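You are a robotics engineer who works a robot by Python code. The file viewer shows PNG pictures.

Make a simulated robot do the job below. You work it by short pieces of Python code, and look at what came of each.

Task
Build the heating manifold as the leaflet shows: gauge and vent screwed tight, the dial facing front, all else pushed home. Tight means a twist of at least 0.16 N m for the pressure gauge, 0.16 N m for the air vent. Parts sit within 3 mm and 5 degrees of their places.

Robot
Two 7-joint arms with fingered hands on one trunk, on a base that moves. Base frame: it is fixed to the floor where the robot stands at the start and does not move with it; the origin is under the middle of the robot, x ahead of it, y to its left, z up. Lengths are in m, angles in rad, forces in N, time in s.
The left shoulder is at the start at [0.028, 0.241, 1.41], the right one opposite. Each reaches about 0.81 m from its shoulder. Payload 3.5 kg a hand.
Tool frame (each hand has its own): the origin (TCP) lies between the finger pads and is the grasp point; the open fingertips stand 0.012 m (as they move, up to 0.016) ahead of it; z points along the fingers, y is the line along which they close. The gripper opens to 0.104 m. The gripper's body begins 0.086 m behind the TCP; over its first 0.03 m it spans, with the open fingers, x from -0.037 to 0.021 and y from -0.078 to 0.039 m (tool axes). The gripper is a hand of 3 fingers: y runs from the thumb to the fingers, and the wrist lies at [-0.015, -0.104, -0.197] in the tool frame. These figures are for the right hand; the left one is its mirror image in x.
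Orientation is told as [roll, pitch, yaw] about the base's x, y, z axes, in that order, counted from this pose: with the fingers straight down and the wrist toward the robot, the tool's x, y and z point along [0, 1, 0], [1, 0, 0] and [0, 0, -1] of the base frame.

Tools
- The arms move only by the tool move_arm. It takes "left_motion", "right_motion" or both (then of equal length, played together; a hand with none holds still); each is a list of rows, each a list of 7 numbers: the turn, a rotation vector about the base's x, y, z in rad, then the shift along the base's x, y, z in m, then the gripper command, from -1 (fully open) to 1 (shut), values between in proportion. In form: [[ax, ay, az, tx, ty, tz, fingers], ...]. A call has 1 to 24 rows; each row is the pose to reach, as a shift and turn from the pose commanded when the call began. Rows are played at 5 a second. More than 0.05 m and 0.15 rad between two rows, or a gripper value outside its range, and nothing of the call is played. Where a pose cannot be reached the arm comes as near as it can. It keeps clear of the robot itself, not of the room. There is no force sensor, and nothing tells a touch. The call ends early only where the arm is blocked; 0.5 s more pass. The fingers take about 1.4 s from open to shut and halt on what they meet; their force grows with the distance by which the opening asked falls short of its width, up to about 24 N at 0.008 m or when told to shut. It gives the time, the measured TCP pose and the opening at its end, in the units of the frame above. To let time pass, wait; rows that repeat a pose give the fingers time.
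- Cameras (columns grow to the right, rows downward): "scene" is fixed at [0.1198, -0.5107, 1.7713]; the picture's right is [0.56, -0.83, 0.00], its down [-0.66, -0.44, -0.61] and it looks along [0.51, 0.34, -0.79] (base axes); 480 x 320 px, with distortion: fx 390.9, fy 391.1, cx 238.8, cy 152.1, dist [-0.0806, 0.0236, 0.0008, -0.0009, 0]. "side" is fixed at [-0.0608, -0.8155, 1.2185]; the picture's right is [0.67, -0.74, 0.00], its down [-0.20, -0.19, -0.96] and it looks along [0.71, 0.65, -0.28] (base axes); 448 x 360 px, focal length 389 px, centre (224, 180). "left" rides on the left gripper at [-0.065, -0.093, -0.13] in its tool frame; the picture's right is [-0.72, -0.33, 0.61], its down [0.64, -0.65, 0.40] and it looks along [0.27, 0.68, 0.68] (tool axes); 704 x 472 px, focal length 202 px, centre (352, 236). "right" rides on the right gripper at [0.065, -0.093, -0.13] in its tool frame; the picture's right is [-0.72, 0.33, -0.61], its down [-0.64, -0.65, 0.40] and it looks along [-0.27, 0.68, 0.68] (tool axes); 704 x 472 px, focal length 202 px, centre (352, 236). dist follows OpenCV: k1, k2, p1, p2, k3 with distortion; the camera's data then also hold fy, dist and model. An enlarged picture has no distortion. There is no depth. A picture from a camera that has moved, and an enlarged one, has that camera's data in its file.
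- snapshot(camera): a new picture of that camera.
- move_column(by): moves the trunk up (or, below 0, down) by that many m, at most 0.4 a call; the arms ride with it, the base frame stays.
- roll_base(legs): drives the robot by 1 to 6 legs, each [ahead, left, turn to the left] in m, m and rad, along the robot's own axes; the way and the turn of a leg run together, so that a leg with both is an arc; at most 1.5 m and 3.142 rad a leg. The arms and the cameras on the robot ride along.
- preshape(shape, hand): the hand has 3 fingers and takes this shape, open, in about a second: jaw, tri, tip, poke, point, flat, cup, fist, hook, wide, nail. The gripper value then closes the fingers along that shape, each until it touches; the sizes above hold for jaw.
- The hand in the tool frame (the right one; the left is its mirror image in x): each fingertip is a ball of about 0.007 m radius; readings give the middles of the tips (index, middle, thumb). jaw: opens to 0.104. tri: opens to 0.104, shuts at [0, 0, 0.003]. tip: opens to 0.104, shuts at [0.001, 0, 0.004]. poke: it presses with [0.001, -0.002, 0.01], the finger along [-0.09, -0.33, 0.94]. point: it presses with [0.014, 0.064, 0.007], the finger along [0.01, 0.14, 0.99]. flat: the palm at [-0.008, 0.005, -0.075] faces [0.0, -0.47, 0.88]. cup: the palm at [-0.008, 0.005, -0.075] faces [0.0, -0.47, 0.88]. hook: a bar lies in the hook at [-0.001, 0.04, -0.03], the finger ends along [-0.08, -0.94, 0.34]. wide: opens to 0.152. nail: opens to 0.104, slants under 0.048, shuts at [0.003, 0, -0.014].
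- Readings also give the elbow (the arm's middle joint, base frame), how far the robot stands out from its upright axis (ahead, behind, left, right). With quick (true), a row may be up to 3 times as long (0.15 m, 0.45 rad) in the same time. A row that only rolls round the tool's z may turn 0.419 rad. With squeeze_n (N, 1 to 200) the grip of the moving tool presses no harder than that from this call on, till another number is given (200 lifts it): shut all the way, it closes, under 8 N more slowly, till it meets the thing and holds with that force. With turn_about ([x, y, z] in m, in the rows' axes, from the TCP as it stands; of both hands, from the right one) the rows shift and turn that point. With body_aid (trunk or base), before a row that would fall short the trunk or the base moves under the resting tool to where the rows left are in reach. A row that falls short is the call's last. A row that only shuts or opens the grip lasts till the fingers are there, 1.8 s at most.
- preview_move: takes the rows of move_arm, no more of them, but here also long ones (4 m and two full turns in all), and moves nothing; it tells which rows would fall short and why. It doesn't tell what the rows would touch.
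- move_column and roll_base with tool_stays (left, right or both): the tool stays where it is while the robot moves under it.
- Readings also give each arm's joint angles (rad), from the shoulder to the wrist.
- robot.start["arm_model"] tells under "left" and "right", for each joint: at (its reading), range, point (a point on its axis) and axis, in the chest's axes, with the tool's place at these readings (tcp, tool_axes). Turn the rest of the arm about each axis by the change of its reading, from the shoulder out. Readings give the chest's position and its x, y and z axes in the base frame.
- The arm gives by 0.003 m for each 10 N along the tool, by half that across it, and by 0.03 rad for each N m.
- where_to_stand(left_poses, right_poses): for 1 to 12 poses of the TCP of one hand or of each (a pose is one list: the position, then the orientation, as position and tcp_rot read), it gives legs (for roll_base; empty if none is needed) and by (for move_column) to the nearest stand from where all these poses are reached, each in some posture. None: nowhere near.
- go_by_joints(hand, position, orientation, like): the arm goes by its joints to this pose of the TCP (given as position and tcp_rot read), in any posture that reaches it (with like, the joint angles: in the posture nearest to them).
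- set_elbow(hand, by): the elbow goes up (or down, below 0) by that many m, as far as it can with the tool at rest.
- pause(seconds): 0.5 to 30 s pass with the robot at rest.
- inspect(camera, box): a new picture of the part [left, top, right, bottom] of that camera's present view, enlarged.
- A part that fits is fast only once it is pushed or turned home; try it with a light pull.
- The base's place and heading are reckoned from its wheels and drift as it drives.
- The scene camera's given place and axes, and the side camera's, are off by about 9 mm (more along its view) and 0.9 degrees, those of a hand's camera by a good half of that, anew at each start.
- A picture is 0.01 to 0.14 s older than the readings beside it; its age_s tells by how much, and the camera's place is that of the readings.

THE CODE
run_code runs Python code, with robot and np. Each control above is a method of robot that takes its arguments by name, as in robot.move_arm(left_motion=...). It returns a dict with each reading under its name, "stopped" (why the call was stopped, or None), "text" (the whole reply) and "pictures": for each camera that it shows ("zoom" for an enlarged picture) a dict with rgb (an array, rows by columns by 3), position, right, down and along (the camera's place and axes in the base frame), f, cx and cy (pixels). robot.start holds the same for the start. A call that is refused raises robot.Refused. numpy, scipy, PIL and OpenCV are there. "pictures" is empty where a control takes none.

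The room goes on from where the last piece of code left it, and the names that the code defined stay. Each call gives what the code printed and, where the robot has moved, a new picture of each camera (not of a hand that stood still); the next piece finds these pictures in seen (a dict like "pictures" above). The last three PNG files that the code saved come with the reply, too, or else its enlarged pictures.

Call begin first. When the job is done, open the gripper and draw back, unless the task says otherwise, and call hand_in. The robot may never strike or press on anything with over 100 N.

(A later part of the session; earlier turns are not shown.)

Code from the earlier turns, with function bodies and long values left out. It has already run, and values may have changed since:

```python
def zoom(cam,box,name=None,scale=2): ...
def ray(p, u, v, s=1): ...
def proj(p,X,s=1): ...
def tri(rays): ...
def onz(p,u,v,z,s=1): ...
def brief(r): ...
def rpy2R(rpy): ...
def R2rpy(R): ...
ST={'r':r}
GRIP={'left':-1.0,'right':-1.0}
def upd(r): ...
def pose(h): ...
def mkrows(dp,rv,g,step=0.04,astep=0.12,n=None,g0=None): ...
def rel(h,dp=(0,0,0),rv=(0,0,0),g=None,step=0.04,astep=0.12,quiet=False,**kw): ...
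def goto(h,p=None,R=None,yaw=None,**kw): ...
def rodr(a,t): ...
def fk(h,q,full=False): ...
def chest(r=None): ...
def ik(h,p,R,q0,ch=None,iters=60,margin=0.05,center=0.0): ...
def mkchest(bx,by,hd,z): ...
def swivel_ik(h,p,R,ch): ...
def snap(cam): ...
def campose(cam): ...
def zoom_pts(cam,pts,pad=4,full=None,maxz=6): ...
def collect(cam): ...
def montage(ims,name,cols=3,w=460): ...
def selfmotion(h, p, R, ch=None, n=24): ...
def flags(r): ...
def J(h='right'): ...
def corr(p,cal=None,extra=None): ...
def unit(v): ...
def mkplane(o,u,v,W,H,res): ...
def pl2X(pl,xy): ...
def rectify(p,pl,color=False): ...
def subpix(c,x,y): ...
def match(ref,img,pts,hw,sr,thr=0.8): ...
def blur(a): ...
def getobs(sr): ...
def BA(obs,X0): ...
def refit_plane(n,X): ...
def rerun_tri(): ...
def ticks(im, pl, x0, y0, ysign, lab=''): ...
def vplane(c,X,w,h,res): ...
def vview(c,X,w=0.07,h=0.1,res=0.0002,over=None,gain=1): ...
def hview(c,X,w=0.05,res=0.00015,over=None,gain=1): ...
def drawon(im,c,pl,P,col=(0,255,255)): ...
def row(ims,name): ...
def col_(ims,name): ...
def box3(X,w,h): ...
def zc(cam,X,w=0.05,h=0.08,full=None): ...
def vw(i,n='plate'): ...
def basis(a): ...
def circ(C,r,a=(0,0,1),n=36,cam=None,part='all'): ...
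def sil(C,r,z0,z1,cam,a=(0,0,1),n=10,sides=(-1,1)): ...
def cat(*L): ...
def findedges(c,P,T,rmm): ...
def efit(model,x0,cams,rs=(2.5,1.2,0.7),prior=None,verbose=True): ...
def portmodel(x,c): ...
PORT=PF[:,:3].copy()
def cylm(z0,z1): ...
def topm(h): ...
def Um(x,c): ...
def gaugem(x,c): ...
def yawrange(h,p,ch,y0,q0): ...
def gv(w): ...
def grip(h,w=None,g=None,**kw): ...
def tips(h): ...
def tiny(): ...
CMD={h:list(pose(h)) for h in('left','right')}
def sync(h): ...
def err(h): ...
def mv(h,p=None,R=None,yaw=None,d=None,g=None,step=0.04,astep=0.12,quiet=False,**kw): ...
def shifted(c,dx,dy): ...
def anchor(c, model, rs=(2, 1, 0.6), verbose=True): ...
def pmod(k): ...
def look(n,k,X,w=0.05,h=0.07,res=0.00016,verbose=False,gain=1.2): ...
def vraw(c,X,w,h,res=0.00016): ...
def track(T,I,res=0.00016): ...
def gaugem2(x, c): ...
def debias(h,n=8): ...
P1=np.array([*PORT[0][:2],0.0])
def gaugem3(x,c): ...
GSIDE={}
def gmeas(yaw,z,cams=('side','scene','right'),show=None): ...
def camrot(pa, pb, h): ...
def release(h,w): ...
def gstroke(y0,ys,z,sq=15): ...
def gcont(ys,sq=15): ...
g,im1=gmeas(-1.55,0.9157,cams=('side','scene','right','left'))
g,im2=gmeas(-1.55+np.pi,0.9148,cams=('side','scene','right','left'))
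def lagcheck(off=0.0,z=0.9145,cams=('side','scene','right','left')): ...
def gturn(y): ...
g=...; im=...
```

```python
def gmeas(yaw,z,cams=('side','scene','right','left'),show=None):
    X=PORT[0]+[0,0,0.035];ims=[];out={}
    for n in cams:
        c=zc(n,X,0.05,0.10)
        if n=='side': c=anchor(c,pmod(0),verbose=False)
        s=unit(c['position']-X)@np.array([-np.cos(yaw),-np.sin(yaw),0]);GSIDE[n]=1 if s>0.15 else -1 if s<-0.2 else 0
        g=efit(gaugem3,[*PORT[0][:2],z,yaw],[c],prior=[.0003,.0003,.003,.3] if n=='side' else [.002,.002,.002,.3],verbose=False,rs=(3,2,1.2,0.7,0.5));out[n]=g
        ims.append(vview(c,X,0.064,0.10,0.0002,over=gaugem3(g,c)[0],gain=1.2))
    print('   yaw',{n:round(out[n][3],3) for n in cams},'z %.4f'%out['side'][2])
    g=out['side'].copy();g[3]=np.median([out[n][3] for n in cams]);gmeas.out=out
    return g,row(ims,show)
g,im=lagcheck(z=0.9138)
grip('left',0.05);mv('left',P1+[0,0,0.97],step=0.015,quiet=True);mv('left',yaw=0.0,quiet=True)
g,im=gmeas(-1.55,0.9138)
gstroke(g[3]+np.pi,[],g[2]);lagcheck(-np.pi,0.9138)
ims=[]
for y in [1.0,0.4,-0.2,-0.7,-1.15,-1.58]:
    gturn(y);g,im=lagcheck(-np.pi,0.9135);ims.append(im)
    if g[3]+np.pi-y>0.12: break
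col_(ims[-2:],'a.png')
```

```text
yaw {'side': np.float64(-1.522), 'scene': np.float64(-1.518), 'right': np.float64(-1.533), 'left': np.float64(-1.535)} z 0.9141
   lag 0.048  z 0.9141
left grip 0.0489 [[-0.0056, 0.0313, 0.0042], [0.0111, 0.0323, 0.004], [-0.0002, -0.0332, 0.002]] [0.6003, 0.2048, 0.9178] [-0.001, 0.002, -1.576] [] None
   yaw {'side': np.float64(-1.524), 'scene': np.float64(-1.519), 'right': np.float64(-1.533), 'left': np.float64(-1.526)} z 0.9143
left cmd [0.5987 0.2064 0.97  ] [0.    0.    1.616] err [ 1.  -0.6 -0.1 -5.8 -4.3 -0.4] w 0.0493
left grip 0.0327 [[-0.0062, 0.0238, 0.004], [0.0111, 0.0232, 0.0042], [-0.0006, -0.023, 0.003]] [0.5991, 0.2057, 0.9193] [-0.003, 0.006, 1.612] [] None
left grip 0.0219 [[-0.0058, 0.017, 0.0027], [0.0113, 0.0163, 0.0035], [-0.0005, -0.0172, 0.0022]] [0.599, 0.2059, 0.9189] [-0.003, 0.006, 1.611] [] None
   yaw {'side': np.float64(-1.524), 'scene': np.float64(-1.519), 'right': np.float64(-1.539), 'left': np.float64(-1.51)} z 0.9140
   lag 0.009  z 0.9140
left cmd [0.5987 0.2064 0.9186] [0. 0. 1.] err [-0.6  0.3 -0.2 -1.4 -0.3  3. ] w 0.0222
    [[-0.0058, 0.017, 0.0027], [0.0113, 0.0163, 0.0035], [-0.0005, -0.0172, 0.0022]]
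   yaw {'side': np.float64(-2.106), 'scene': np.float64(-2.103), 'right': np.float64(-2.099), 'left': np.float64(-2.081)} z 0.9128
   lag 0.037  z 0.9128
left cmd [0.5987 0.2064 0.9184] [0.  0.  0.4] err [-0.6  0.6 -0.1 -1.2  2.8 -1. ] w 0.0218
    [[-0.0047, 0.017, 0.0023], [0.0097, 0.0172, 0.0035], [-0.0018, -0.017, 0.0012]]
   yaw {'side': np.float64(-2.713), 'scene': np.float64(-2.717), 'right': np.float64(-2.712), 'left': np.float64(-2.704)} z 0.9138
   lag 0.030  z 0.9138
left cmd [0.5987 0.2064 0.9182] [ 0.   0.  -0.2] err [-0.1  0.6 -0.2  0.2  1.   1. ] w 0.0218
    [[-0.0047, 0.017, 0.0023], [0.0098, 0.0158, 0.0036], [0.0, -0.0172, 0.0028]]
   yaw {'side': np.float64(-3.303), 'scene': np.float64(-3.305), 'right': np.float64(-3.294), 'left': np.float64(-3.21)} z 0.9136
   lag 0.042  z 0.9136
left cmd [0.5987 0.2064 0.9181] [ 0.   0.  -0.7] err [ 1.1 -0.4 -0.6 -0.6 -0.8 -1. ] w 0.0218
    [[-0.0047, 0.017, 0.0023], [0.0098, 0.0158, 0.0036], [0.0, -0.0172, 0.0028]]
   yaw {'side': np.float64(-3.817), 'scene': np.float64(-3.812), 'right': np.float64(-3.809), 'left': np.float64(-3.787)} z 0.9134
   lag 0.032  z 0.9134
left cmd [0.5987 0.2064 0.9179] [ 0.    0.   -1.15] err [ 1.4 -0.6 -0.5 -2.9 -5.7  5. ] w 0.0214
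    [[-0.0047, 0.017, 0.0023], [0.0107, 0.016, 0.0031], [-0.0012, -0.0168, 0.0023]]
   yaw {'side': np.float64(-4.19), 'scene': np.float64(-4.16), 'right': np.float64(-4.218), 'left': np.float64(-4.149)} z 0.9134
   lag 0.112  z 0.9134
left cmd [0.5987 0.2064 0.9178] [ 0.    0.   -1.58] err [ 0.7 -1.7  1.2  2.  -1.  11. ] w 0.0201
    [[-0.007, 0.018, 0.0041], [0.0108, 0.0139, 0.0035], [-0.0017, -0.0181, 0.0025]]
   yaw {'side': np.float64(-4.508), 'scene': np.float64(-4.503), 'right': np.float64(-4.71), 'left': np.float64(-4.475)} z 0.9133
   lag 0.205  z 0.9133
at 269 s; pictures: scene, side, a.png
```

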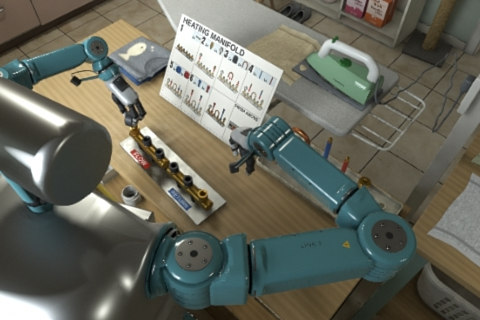

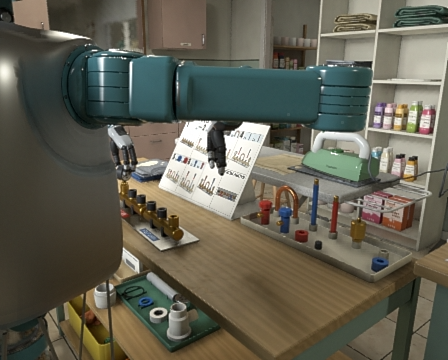

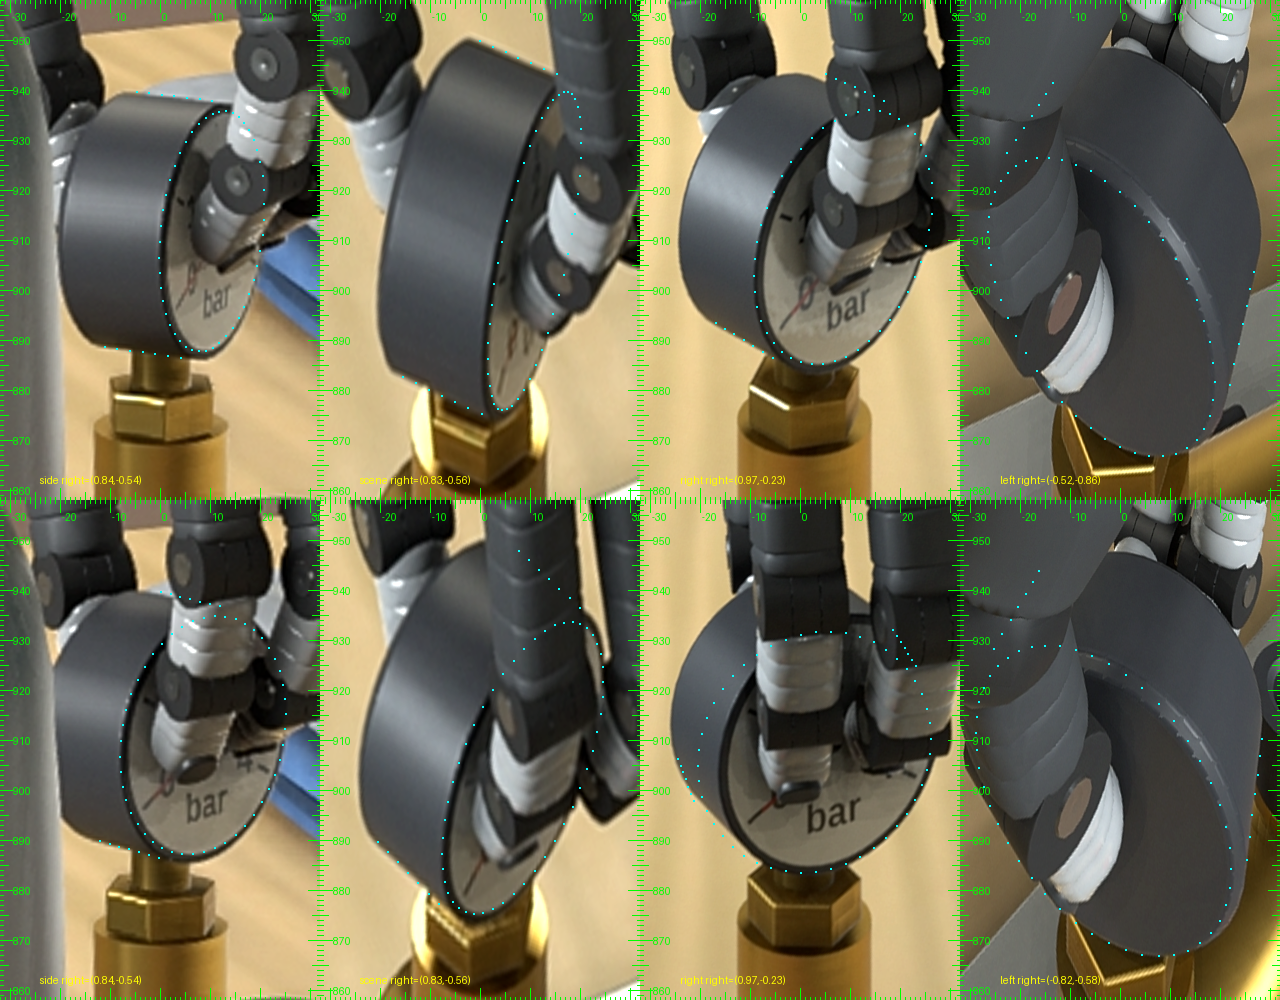

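```python
release('left',0.05)
mv('left',P1+[0,0,0.97],step=0.015,quiet=True);mv('left',yaw=0.0,quiet=True)
g,im=gmeas(1.78,0.9133,show='a.png')
for k in (0,3,5): anchor(zc('side',PORT[k],0.04,0.05),pmod(k));anchor(zc('scene',PORT[k],0.04,0.05),pmod(k))
```

```text
left grip 0.0494 [[-0.006, 0.0321, 0.0039], [0.0112, 0.0323, 0.0041], [0.0005, -0.033, 0.0034]] [0.5993, 0.2074, 0.9201] [0.0, 0.001, -1.578] [] None
spring-back mrad/mm [ 0.72  0.54 -8.09 -0.59  1.22  0.28] -> twist ~0.270 Nm
   yaw {'side': np.float64(1.847), 'scene': np.float64(1.818), 'right': np.float64(1.801), 'left': np.float64(1.834)} z 0.9131
side anchor mm [-0.18 -0.21]
scene anchor mm [-0.34 -0.  ]
side anchor mm [0.01 0.03]
scene anchor mm [-0.17 -0.07]
side anchor mm [0.02 0.02]
scene anchor mm [-0.05 -0.07]
at 276 s; pictures: scene, left, side, a.png
```

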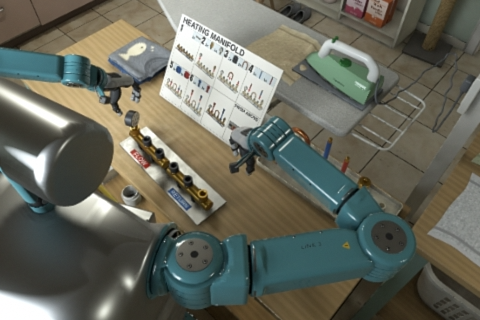

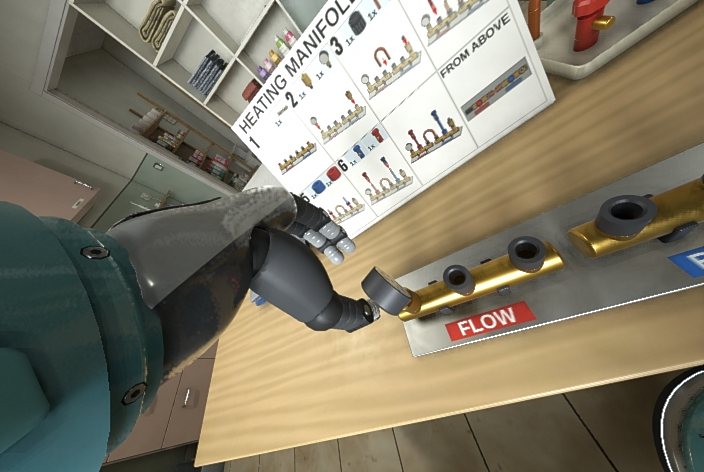

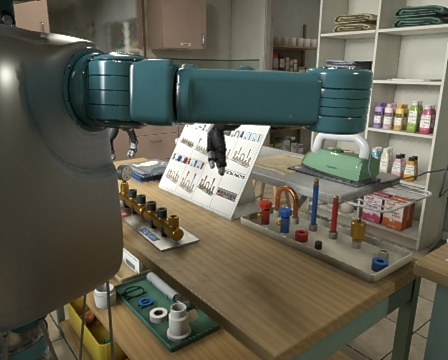

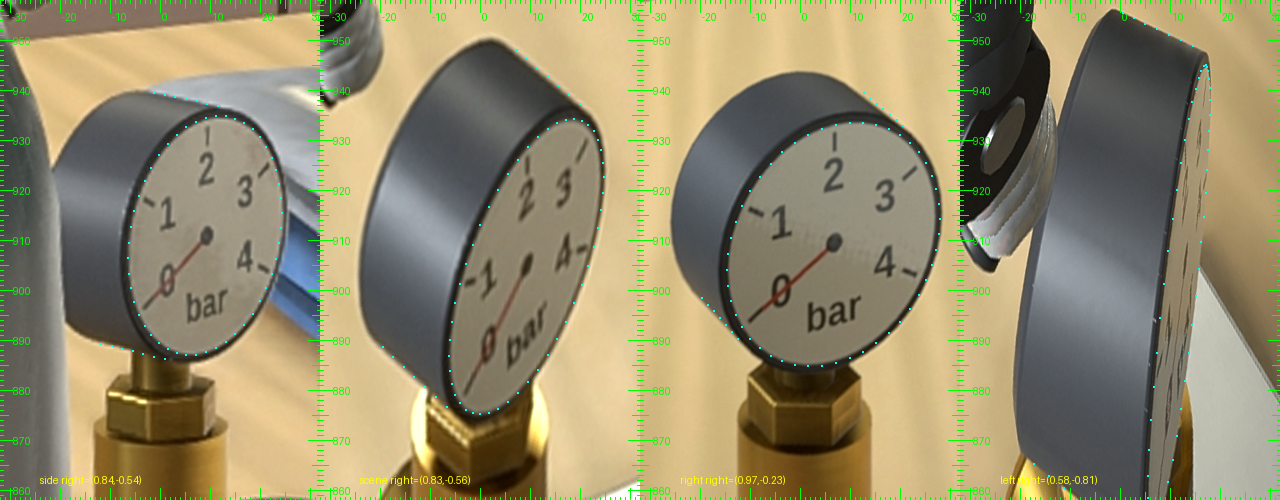

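```python
def wrap(a): return (a+np.pi)%(2*np.pi)-np.pi
def yawto(h,y,**kw):
    cur=R2rpy(CMD[h][1])[2]
    if abs(y-cur)>2.5: mv(h,yaw=(y+cur)/2,quiet=True,**kw)
    return mv(h,yaw=y,quiet=True,**kw)
def stroke(y0,y1,z,sq=15,rel_=True):
    yawto('left',y0)
    mv('left',P1+[0,0,z+0.0045],step=0.012,quiet=True)
    for w in (0.032,0.0): GRIP['left']=gv(w);upd(robot.move_arm(left_motion=[[0,0,0,0,0,0,GRIP['left']]],squeeze_n=sq))
    n=int(np.ceil(abs(y1-y0)/1.1))
    for i in range(1,n+1): mv('left',yaw=y0+(y1-y0)*i/n,d=[0,0,0.00181*(y1-y0)/n/(2*np.pi)],astep=0.08,quiet=True)
    print('stroke end err',err('left').round(1),ST['r']['left_fingertips'])
    if rel_:
        GRIP['left']=gv(0.05);upd(robot.move_arm(left_motion=[[0,0,0,0,0,0,GRIP['left']]]))
        mv('left',P1+[0,0,0.97],step=0.015,quiet=True);yawto('left',0.0)
gy,gz=1.82,0.9132
for i in range(3):
    y0=wrap(2*(gy+1.45))/2-1.45
    stroke(y0,1.6,gz);g,im=gmeas(wrap(gy+1.6-y0-0.03),gz+0.0009);gy,gz=g[3],g[2]
im.save('a.png')
```

```text
stroke end err [ 1.3  0.1  0.9 -5.   0.8  4. ] [[-0.0062, 0.0165, 0.004], [0.0109, 0.0172, 0.004], [0.0001, -0.0169, 0.0011]]
   yaw {'side': np.float64(-1.578), 'scene': np.float64(-1.568), 'right': np.float64(-1.587), 'left': np.float64(-1.581)} z 0.9141
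stroke end err [ 0.5  0.1  0.2 -1.9 -4.1 -6. ] [[-0.0056, 0.0161, 0.0043], [0.011, 0.017, 0.0047], [0.0, -0.018, 0.0027]]
   yaw {'side': np.float64(1.595), 'scene': np.float64(1.557), 'right': np.float64(1.534), 'left': np.float64(1.574)} z 0.9149
stroke end err [-0.1  0.8  0.  -5.   0.8  2. ] [[-0.0056, 0.0152, 0.0036], [0.0118, 0.0171, 0.0044], [-0.0012, -0.0181, 0.0028]]
   yaw {'side': np.float64(-1.533), 'scene': np.float64(-1.523), 'right': np.float64(-1.545), 'left': np.float64(-1.536)} z 0.9160
at 344 s; pictures: scene, side, a.png
```

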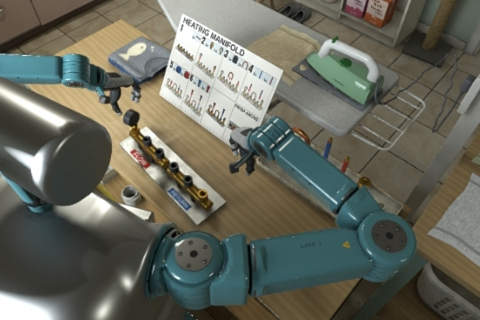

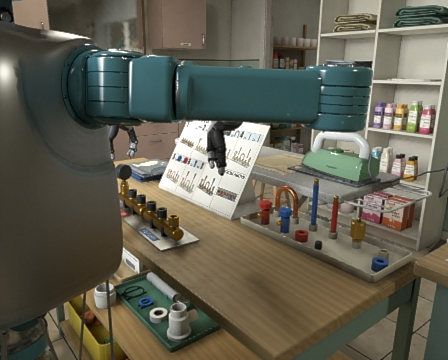

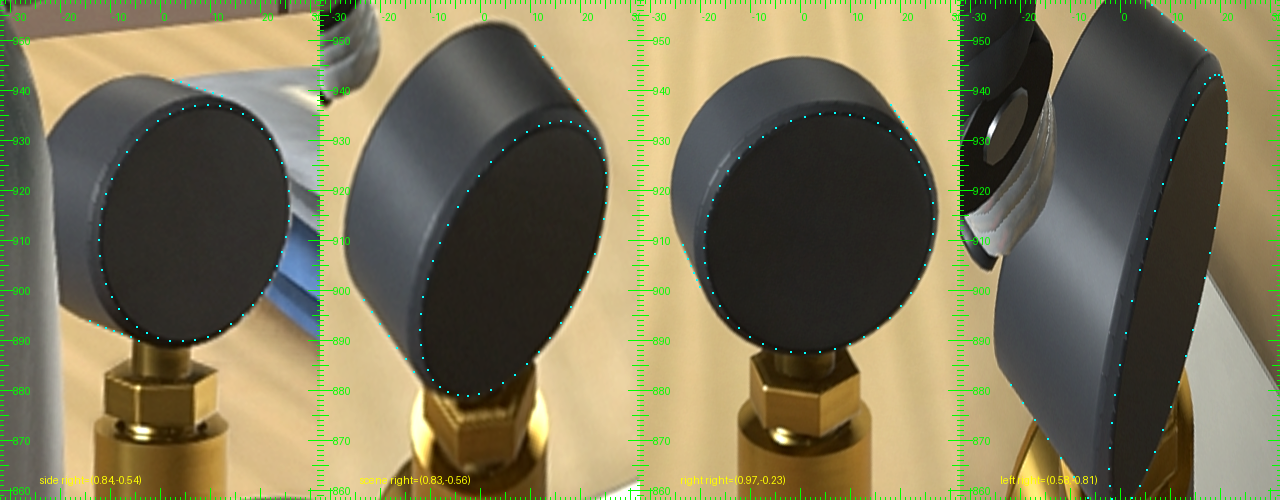

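```python
for i in range(2):
    y0=wrap(2*(gy+1.45))/2-1.45
    stroke(y0,1.6,gz);g,im=gmeas(wrap(gy+1.6-y0-0.03),gz+0.0009);gy,gz=g[3],g[2]
y0=wrap(2*(gy+1.45))/2-1.45
stroke(y0,1.5,gz,rel_=False);g,im=gmeas(wrap(gy+1.5-y0-0.03),gz+0.0009,show='a.png');J('left')
print(robot.preview_move(left_motion=[[0,0,0.06*i,0,0,0.0002*i,1] for i in range(10)])['text'])
```

```text
stroke end err [ 0.7  0.6  1.2  2.  -0.9 -1. ] [[-0.0054, 0.0151, 0.0037], [0.0113, 0.017, 0.0039], [-0.0004, -0.017, 0.0033]]
   yaw {'side': np.float64(1.606), 'scene': np.float64(1.568), 'right': np.float64(1.544), 'left': np.float64(1.584)} z 0.9168
stroke end err [-0.1  0.7  0.1 -5.1  2.9 -4. ] [[-0.0061, 0.0166, 0.0041], [0.0097, 0.0169, 0.0048], [-0.0007, -0.017, 0.0034]]
   yaw {'side': np.float64(-1.553), 'scene': np.float64(-1.543), 'right': np.float64(-1.558), 'left': np.float64(-1.552)} z 0.9177
stroke end err [ 1.5  1.7  0.2 -2.2 -2.9  3. ] [[-0.0061, 0.0165, 0.0036], [0.0115, 0.0165, 0.0037], [0.0001, -0.0171, 0.0033]]
   yaw {'side': np.float64(1.429), 'scene': np.float64(1.455), 'right': np.float64(1.482), 'left': np.float64(1.464)} z 0.9182
[1.674, 0.332, -1.806, 1.466, 1.112, -1.78, 2.344] [0.374, 0.2856, 1.1865] [0.1691, -0.1075, 1.205]
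every row is in reach
left fingertips at the last pose, as now bent (base frame): [[0.597, 0.223, 0.921], [0.581, 0.216, 0.921], [0.607, 0.191, 0.922]]
at 406 s; pictures: scene, left, side, a.png
```

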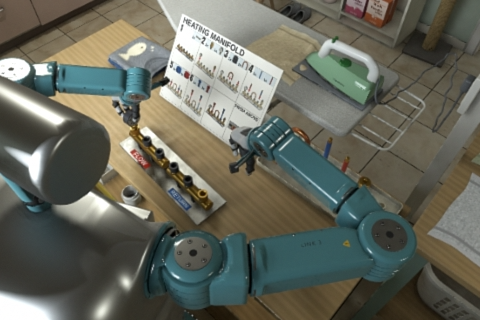

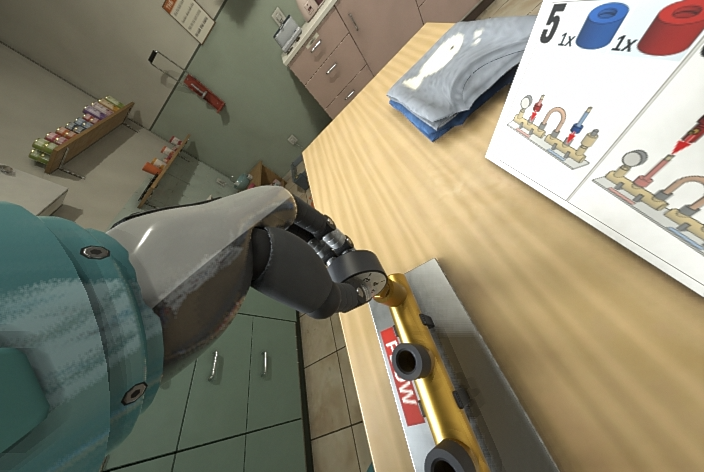

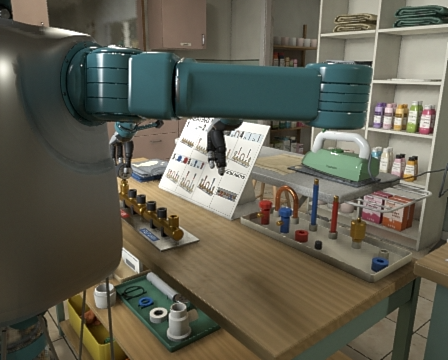

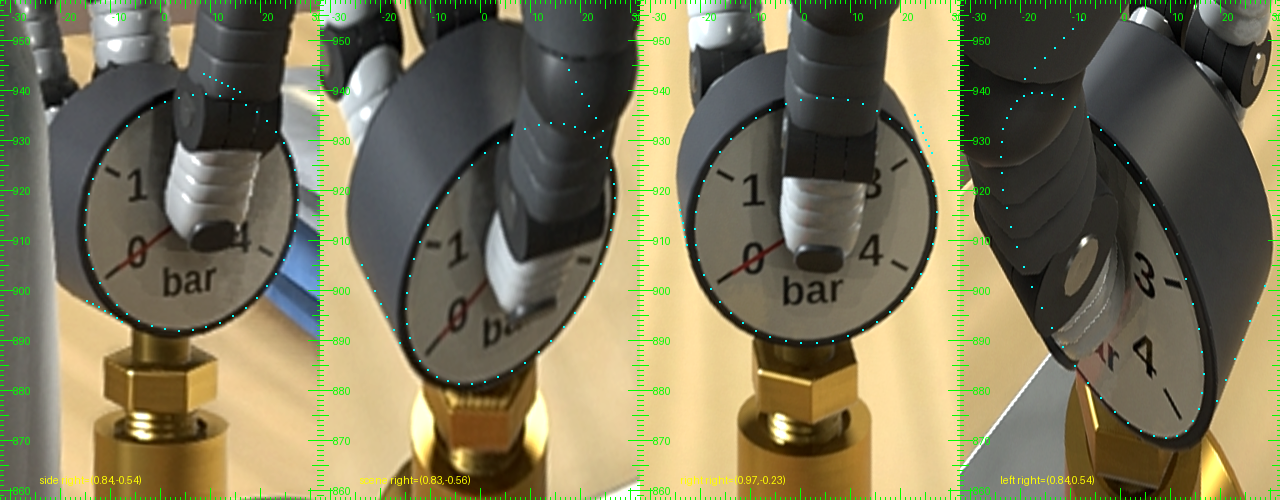

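```python
def hexz(T=None):
    c=anchor(zc('side',PORT[0]+[0,0,0.02],0.04,0.07),pmod(0),verbose=False)
    if T is None: return vraw(c,PORT[0]+[0,0,0.015],0.028,0.016)
    return track(T,vraw(c,PORT[0]+[0,0,0.015],0.04,0.05))
T=hexz()
mv('left',d=[0,0,0.002],step=0.001);print(hexz(T))
for y in [1.62,1.74,1.86,1.98]:
    mv('left',yaw=y,astep=0.05);t=hexz(T);print(t)
    if t[1]>1.2: break
g,im=gmeas(y-0.03,0.9195,show='a.png')
```

```text
left cmd [0.5987 0.2064 0.9251] [0.  0.  1.5] err [ 1.5  1.7 -1.7 -5.9  1.4  6. ] w 0.0173
[ 0.0796 -0.0522  0.997 ]
left cmd [0.5987 0.2064 0.9251] [0.   0.   1.62] err [ 1.1  1.8 -1.7 -2.   0.9 -3. ] w 0.0179
[ 0.2658 -0.0272  0.9483]
left cmd [0.5987 0.2064 0.9251] [0.   0.   1.74] err [ 0.1  0.6 -1.5  0.7  2.1 -5. ] w 0.0179
[0.2572 0.0548 0.9073]
left cmd [0.5987 0.2064 0.9251] [0.   0.   1.86] err [ 1.5  0.  -0.6 -1.3 -2.5 -1. ] w 0.0179
[0.5295 1.2964 0.8466]
   yaw {'side': np.float64(1.832), 'scene': np.float64(1.805), 'right': np.float64(1.832), 'left': np.float64(1.869)} z 0.9196
at 409 s; pictures: scene, left, side, a.png
```

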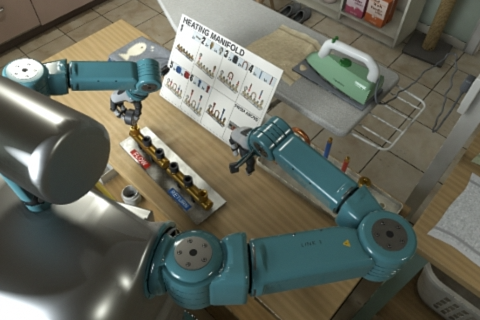

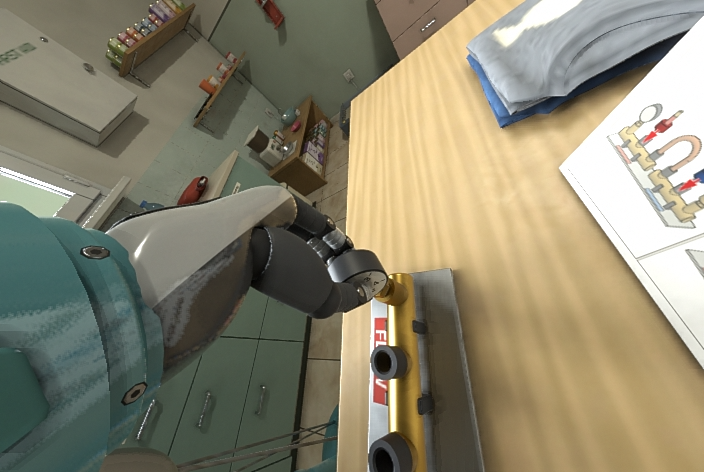

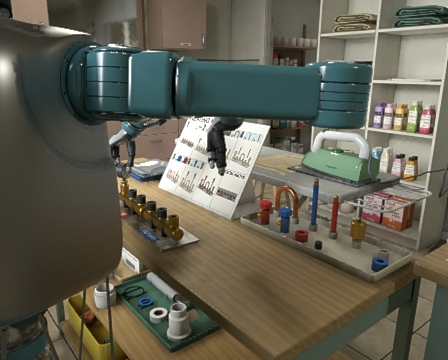

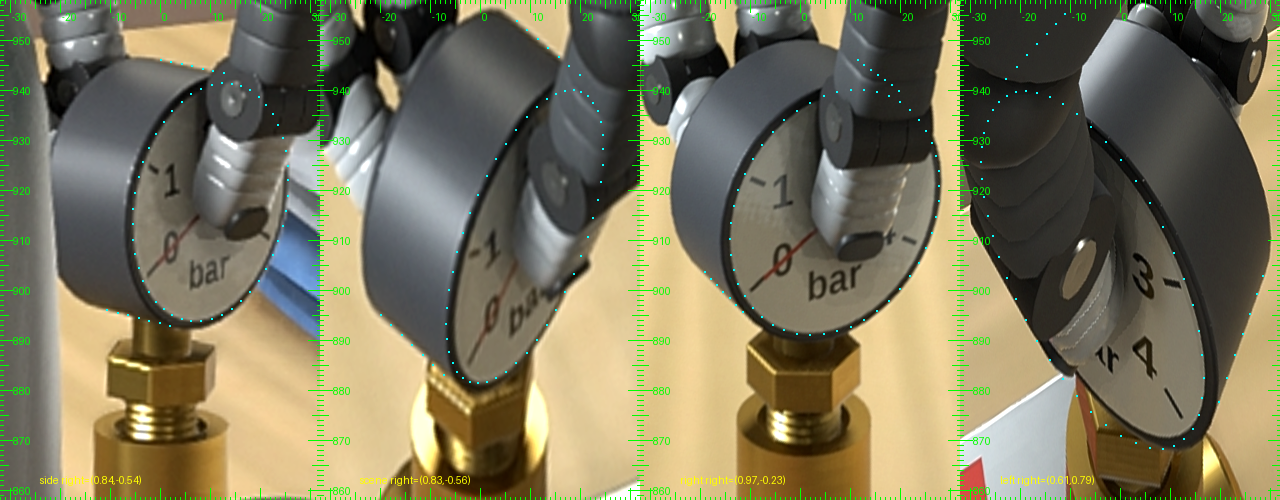

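```python
mv('left',d=[0,0,0.004],step=0.001)
yawto('left',-0.23,astep=0.08)
g,im1=gmeas(-0.25,0.9235)
mv('left',d=[0,0,-0.003],step=0.001)
T=hexz()
for i in range(4):
    mv('left',d=[0,0,-0.0012],step=0.0006);print(hexz(T))
g,im2=gmeas(-0.25,0.9185)
col_([im1,im2],'a.png')
```

```text
left cmd [0.5987 0.2064 0.9291] [0.   0.   1.86] err [ 0.9 -0.3  0.2 -4.2 -3.3  1. ] w 0.0179
   yaw {'side': np.float64(-0.231), 'scene': np.float64(-0.224), 'right': np.float64(-0.211), 'left': np.float64(-0.229)} z 0.9247
left cmd [0.5987 0.2064 0.9261] [ 0.    0.   -0.23] err [ 0.8  1.3 -0.3  3.6  2.2  3. ] w 0.018
left cmd [0.5987 0.2064 0.9249] [ 0.    0.   -0.23] err [ 0.1 -0.4  1.7  3.6  2.2  1. ] w 0.0182
[-0.5676 -1.6014  0.9934]
left cmd [0.5987 0.2064 0.9237] [ 0.    0.   -0.23] err [ 0.5 -1.8  0.   3.6  2.2  1. ] w 0.0179
[ 0.4262 -3.6173  0.9762]
left cmd [0.5987 0.2064 0.9225] [ 0.    0.   -0.23] err [ 0.4 -1.8  1.1  3.4  1.3  1. ] w 0.0179
[ 0.4317 -3.6244  0.977 ]
left cmd [0.5987 0.2064 0.9213] [ 0.    0.   -0.23] err [ 0.8 -1.6  2.1  3.4  1.3  1. ] w 0.0175
[ 0.4282 -3.6312  0.977 ]
   yaw {'side': np.float64(-0.251), 'scene': np.float64(-0.254), 'right': np.float64(-0.261), 'left': np.float64(-0.258)} z 0.9186
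at 420 s; pictures: scene, left, side, a.png
```

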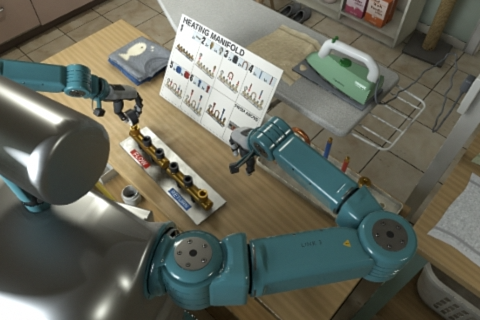

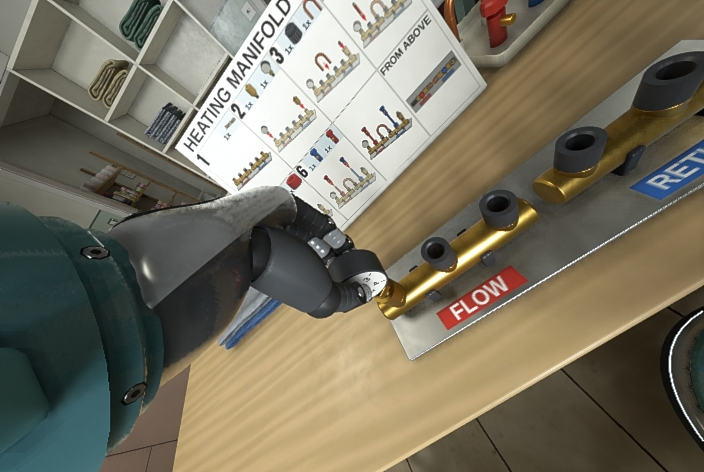

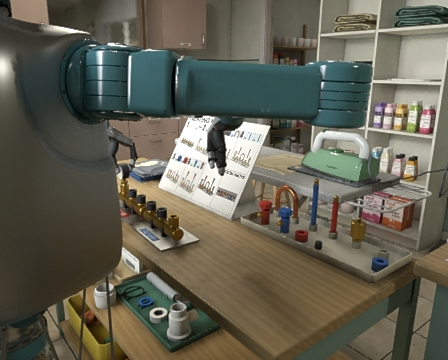

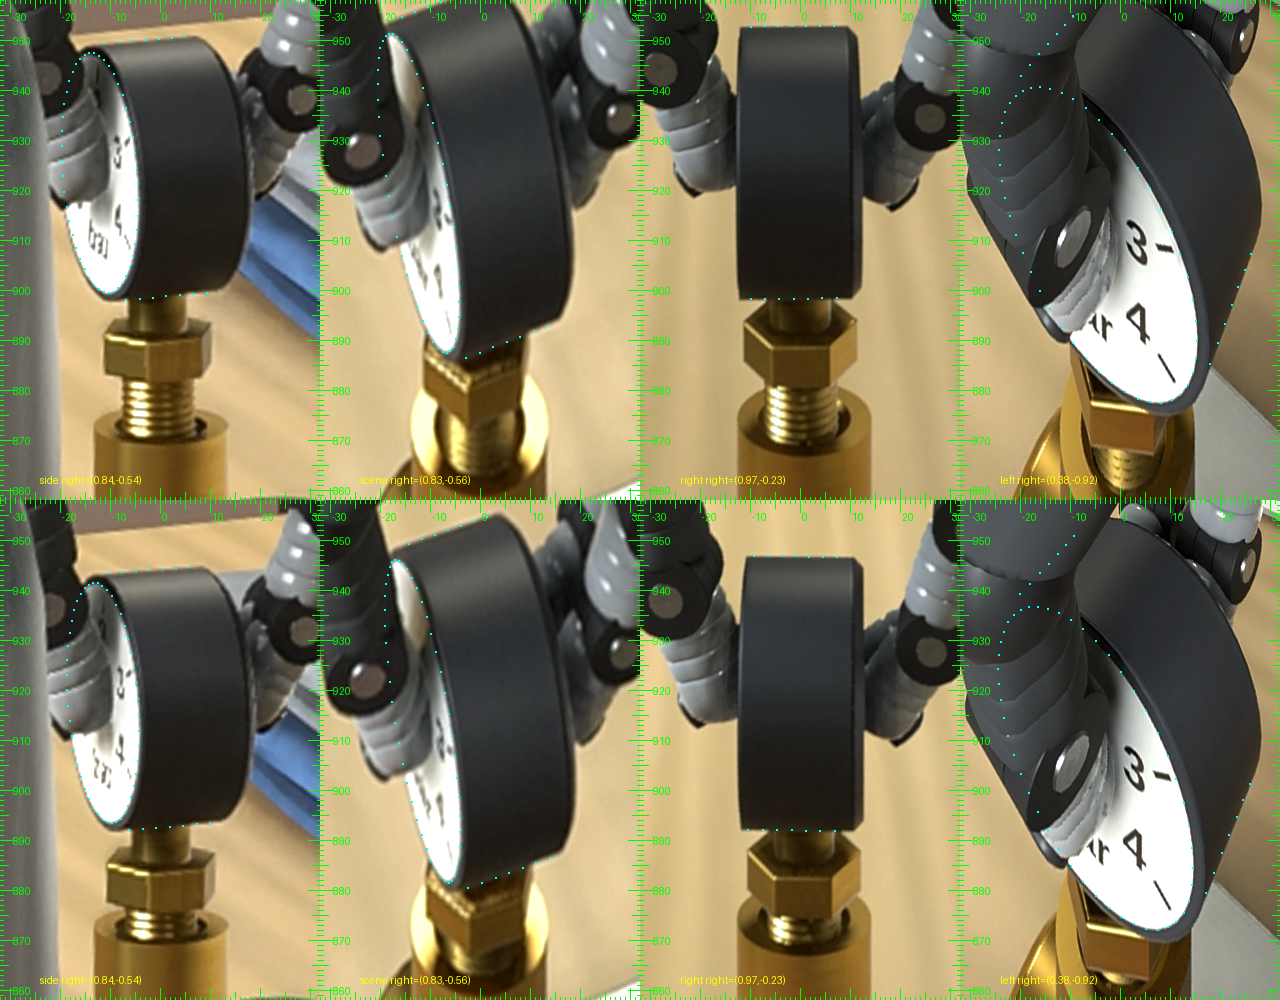

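```python
mv('left',d=[0,0,0.0008],quiet=True)
for y in [-0.9,-1.58]: gturn(y)
grip('left',0.05);mv('left',P1+[0,0,0.97],step=0.015,quiet=True);yawto('left',0.0)
g,im=gmeas(-1.56,0.9182);gy,gz=g[3],g[2]
for i in range(5):
    y0=wrap(2*(gy-1.55))/2+1.55
    stroke(y0,-1.58,gz);g,im=gmeas(wrap(gy-1.58-y0+0.03),gz-0.0009);gy,gz=g[3],g[2]
im.save('a.png')
```

```text
left cmd [0.5987 0.2064 0.9219] [ 0.   0.  -0.9] err [ 0.4 -1.8  1.5  0.2  1.4  6. ] w 0.0171
    [[-0.007, 0.0162, 0.0035], [0.0117, 0.0158, 0.0038], [-0.0003, -0.0175, 0.0032]]
left cmd [0.5987 0.2064 0.9217] [ 0.    0.   -1.58] err [-0.1 -1.4  0.4 -1.  -1.  -1. ] w 0.0171
    [[-0.007, 0.0162, 0.0035], [0.0118, 0.0169, 0.0031], [0.0003, -0.018, 0.0032]]
left grip 0.0458 [[-0.0066, 0.0327, 0.0039], [0.0108, 0.0323, 0.0041], [0.0002, -0.0328, 0.0039]] [0.5987, 0.2058, 0.9223] [-0.001, 0.001, -1.579] [] None
   yaw {'side': np.float64(-1.587), 'scene': np.float64(-1.576), 'right': np.float64(-1.595), 'left': np.float64(-1.59)} z 0.9183
stroke end err [ 0.7 -1.  -0.1  2.  -1.   4. ] [[-0.0057, 0.0154, 0.0042], [0.0108, 0.0158, 0.004], [0.0003, -0.0179, 0.0032]]
   yaw {'side': np.float64(1.613), 'scene': np.float64(1.58), 'right': np.float64(1.547), 'left': np.float64(1.596)} z 0.9173
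stroke end err [ 0.8 -0.8 -0.4  5.  -1.   1. ] [[-0.0055, 0.0158, 0.0026], [0.0102, 0.0164, 0.0034], [-0.0001, -0.0166, 0.0034]]
   yaw {'side': np.float64(-1.556), 'scene': np.float64(-1.544), 'right': np.float64(-1.558), 'left': np.float64(-1.558)} z 0.9166
stroke end err [ 2.  -0.3  0.2  1.  -6.   5. ] [[-0.0052, 0.0156, 0.0037], [0.0111, 0.0154, 0.0032], [-0.0001, -0.0186, 0.0014]]
   yaw {'side': np.float64(1.614), 'scene': np.float64(1.577), 'right': np.float64(1.553), 'left': np.float64(1.592)} z 0.9155
stroke end err [ 0.3 -0.9  2.5 -1.  -2.   6. ] [[-0.0056, 0.0163, 0.0046], [0.0099, 0.0158, 0.0042], [0.0002, -0.0168, 0.0033]]
   yaw {'side': np.float64(-1.521), 'scene': np.float64(-1.517), 'right': np.float64(-1.533), 'left': np.float64(-1.524)} z 0.9148
stroke end err [ 0.2 -0.1  0.7  3.   3.   7. ] [[-0.0068, 0.0165, 0.0037], [0.0127, 0.0174, 0.0035], [-0.0003, -0.0173, 0.0027]]
   yaw {'side': np.float64(1.599), 'scene': np.float64(1.564), 'right': np.float64(1.533), 'left': np.float64(1.58)} z 0.9136
at 546 s; pictures: scene, left, side, a.png
```

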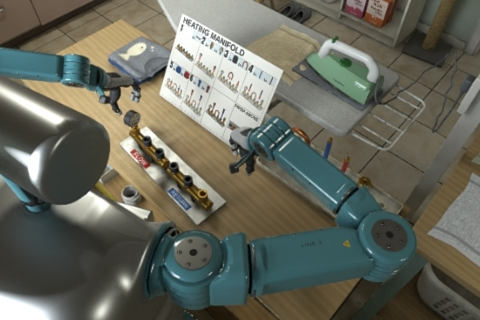

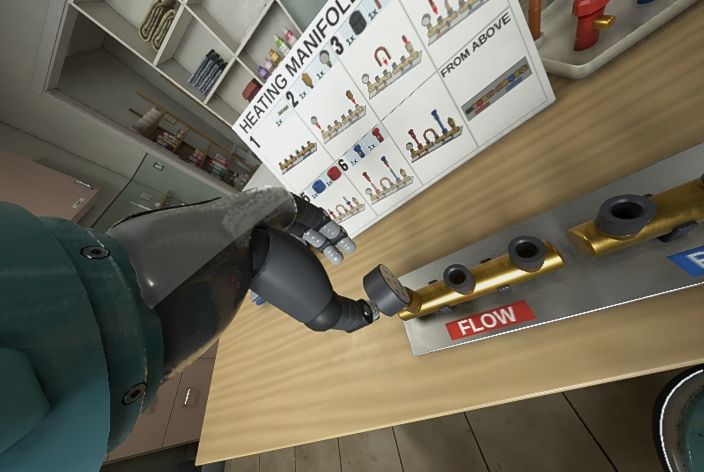

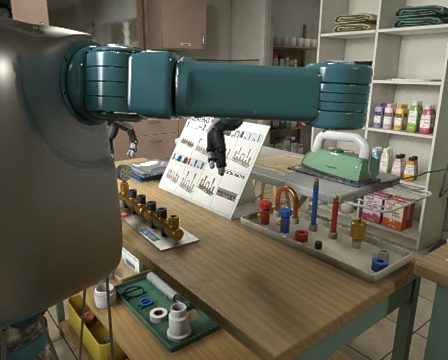

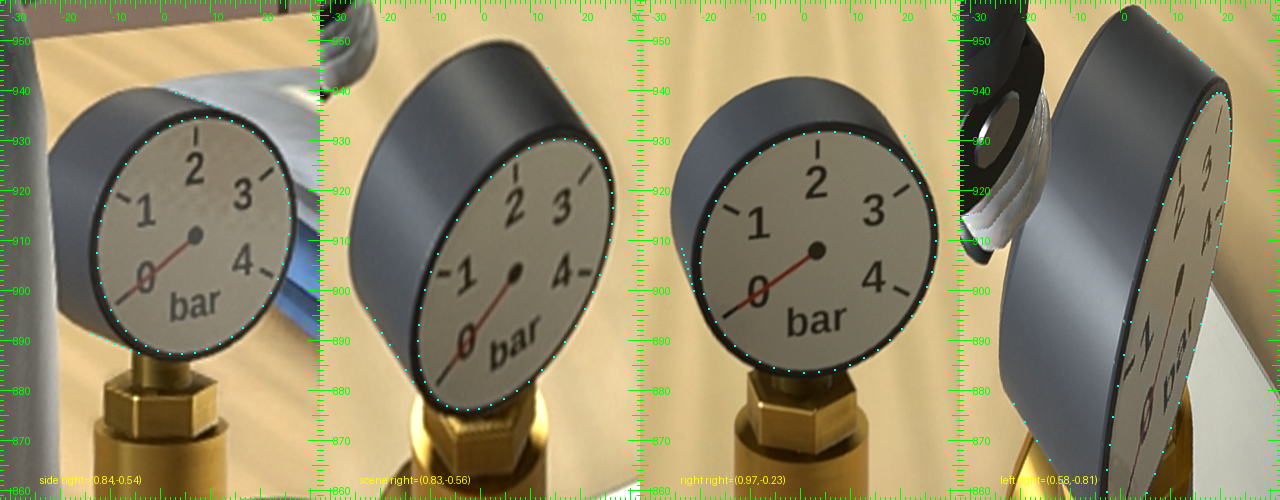

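```python
gstroke(gy,[],gz)
lag=0.03;pc=[]
for y in [0.7,0.35,0.1,-0.1,-0.25,-0.38]:
    gturn(y);g,im=gmeas(y+lag+0.02,0.9132);lag=g[3]-y;print('   lag %.3f'%lag)
    if g[3]<-0.23: break
im.save('a.png')
```

```text
left cmd [0.5987 0.2064 0.97  ] [0.    0.    1.572] err [-0.4 -0.4  1.3  2.   4.   1.9] w 0.0495
left grip 0.0312 [[-0.0062, 0.0182, 0.0021], [0.0117, 0.0226, 0.003], [-0.0001, -0.0201, 0.0015]] [0.598, 0.2069, 0.9182] [0.004, -0.002, 1.572] [] None
left grip 0.0194 [[-0.0061, 0.0161, 0.0035], [0.0108, 0.0171, 0.0042], [-0.0004, -0.0164, 0.0023]] [0.5981, 0.2066, 0.9179] [0.004, -0.002, 1.572] [] None
left cmd [0.5987 0.2064 0.9179] [0.  0.  0.7] err [0.2 0.3 0.9 3.9 4.6 6. ] w 0.0177
    [[-0.0064, 0.0164, 0.0033], [0.011, 0.0166, 0.0037], [-0.0004, -0.0164, 0.0023]]
   yaw {'side': np.float64(0.708), 'scene': np.float64(0.725), 'right': np.float64(0.725), 'left': np.float64(0.72)} z 0.9135
   lag 0.022
left cmd [0.5987 0.2064 0.9178] [0.   0.   0.35] err [ 0.7  0.9 -0.2  2.2 -0.2  7. ] w 0.0186
    [[-0.0051, 0.0157, 0.0045], [0.011, 0.0166, 0.0037], [-0.001, -0.0174, 0.003]]
   yaw {'side': np.float64(0.406), 'scene': np.float64(0.412), 'right': np.float64(0.419), 'left': np.float64(0.417)} z 0.9133
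   lag 0.065
left cmd [0.5987 0.2064 0.9177] [0.  0.  0.1] err [ 0.9  1.1  0.  -1.  -0.1  8. ] w 0.0187
    [[-0.0051, 0.0157, 0.0045], [0.011, 0.0166, 0.0037], [-0.0013, -0.0181, 0.0036]]
   yaw {'side': np.float64(0.191), 'scene': np.float64(0.202), 'right': np.float64(0.197), 'left': np.float64(0.194)} z 0.9133
   lag 0.095
left cmd [0.5987 0.2064 0.9176] [ 0.   0.  -0.1] err [ 0.6  2.3 -0.6  2.8 -2.3  8. ] w 0.0189
    [[-0.0063, 0.0161, 0.0041], [0.0113, 0.0147, 0.003], [-0.0013, -0.0181, 0.0036]]
   yaw {'side': np.float64(0.015), 'scene': np.float64(0.021), 'right': np.float64(0.021), 'left': np.float64(0.016)} z 0.9132
   lag 0.118
left cmd [0.5987 0.2064 0.9176] [ 0.    0.   -0.25] err [ 0.7  2.4 -0.7  0.5 -2.2  9. ] w 0.0191
    [[-0.0064, 0.0168, 0.0039], [0.0113, 0.0147, 0.003], [-0.0018, -0.0181, 0.003]]
   yaw {'side': np.float64(-0.045), 'scene': np.float64(-0.059), 'right': np.float64(-0.06), 'left': np.float64(-0.062)} z 0.9133
   lag 0.191
left cmd [0.5987 0.2064 0.9176] [ 0.    0.   -0.38] err [ 0.9  2.1 -0.5 -1.7 -1.5 11. ] w 0.0191
    [[-0.0064, 0.0168, 0.0039], [0.0105, 0.0139, 0.002], [-0.0018, -0.0181, 0.003]]
   yaw {'side': np.float64(-0.15), 'scene': np.float64(-0.143), 'right': np.float64(-0.131), 'left': np.float64(-0.14)} z 0.9132
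   lag 0.239
at 563 s; pictures: scene, left, side, a.png
```

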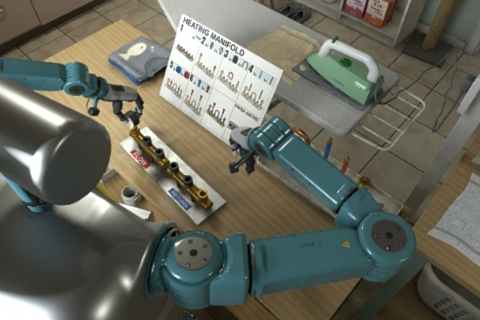

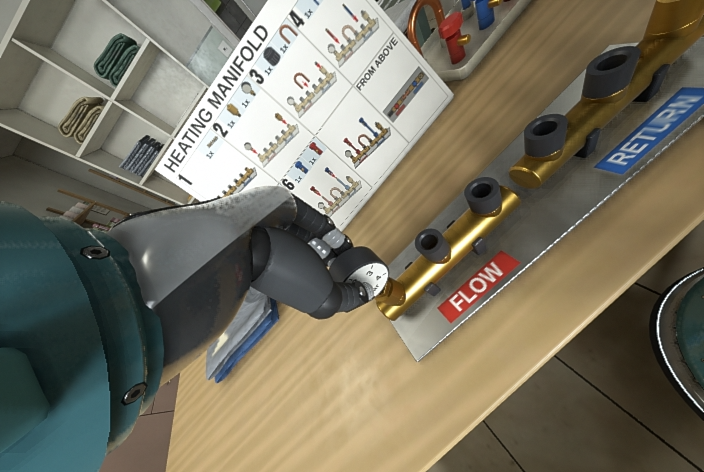

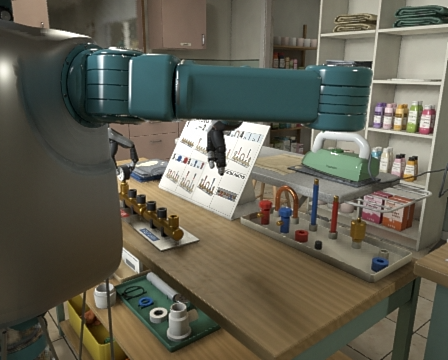

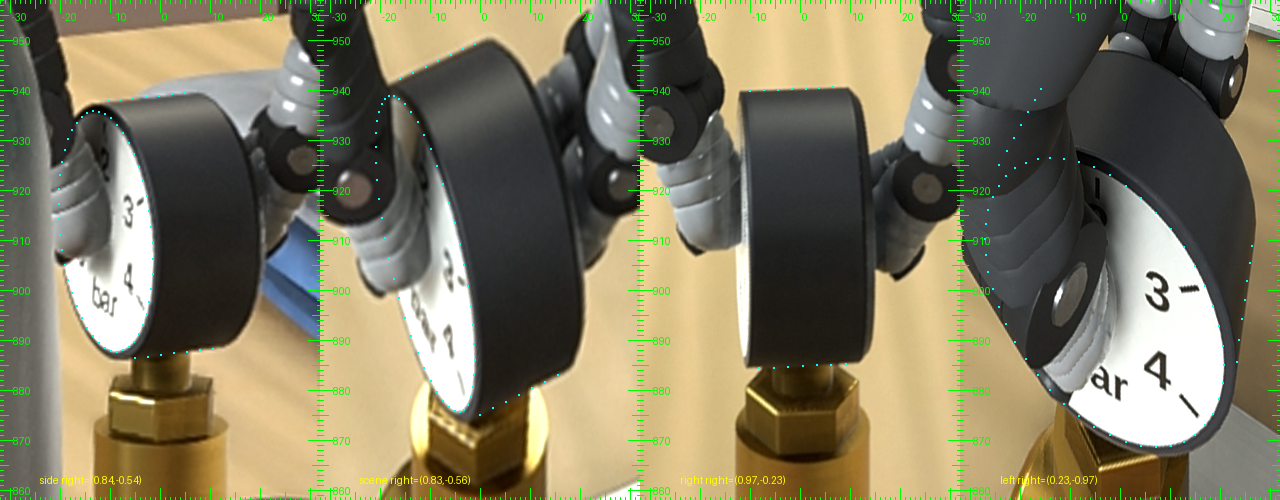

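```python
release('left',0.05)
g,im=gmeas(-0.14,0.9132)
mv('left',yaw=g[3]+0.03)
gcont([],sq=20)
y=g[3]+0.03
for i in range(8):
    y-=0.09 if i<2 else 0.045
    mv('left',yaw=y,astep=0.03);g,im=gmeas(g[3]-0.01,0.9132);print('   lag %.3f'%(g[3]-y))
    if g[3]<-0.225: break
im.save('a.png')
```

```text
left grip 0.0484 [[-0.0061, 0.032, 0.0038], [0.0105, 0.0316, 0.0042], [-0.0003, -0.033, 0.0034]] [0.5993, 0.2069, 0.9189] [-0.002, 0.0, -0.378] [] None
spring-back mrad/mm [ 0.17  1.8  -9.77 -0.88  0.13  0.4 ] -> twist ~0.326 Nm
   yaw {'side': np.float64(-0.148), 'scene': np.float64(-0.145), 'right': np.float64(-0.148), 'left': np.float64(-0.15)} z 0.9131
left cmd [0.5987 0.2064 0.9176] [ 0.     0.    -0.118] err [ 1.6 -0.3  1.8 -3.   0.3  5.4] w 0.0484
left grip 0.0307 [[-0.0065, 0.0237, 0.0032], [0.0113, 0.0233, 0.0038], [-0.0002, -0.024, 0.0034]] [0.6, 0.2062, 0.9192] [-0.003, 0.0, -0.115] [] None
left grip 0.0162 [[-0.0069, 0.015, 0.0045], [0.0107, 0.0157, 0.0041], [-0.0006, -0.0182, 0.0033]] [0.6005, 0.2064, 0.919] [-0.003, 0.0, -0.115] [] None
left cmd [0.5987 0.2064 0.9176] [ 0.     0.    -0.208] err [ 0.8 -0.8  1.6 -0.6  2.2  4.4] w 0.0163
   yaw {'side': np.float64(-0.146), 'scene': np.float64(-0.145), 'right': np.float64(-0.135), 'left': np.float64(-0.126)} z 0.9132
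   lag 0.069
left cmd [0.5987 0.2064 0.9176] [ 0.     0.    -0.298] err [ 0.8 -0.3  1.7 -1.2 -0.7  8.4] w 0.0162
   yaw {'side': np.float64(-0.148), 'scene': np.float64(-0.145), 'right': np.float64(-0.135), 'left': np.float64(-0.138)} z 0.9132
   lag 0.157
left cmd [0.5987 0.2064 0.9176] [ 0.     0.    -0.343] err [ 0.3 -1.   1.6  4.4  0.6  8.4] w 0.0163
   yaw {'side': np.float64(-0.148), 'scene': np.float64(-0.145), 'right': np.float64(-0.143), 'left': np.float64(-0.149)} z 0.9131
   lag 0.197
left cmd [0.5987 0.2064 0.9176] [ 0.     0.    -0.388] err [ 0.3 -1.1  1.5 -4.4  5.   8.4] w 0.0162
   yaw {'side': np.float64(-0.152), 'scene': np.float64(-0.149), 'right': np.float64(-0.142), 'left': np.float64(-0.151)} z 0.9131
   lag 0.238
left cmd [0.5987 0.2064 0.9176] [ 0.     0.    -0.433] err [ 0.5 -1.2  1.4 -2.6 -1.  11.4] w 0.0169
   yaw {'side': np.float64(-0.241), 'scene': np.float64(-0.237), 'right': np.float64(-0.253), 'left': np.float64(-0.253)} z 0.9133
   lag 0.186
at 573 s; pictures: scene, left, side, a.png
```

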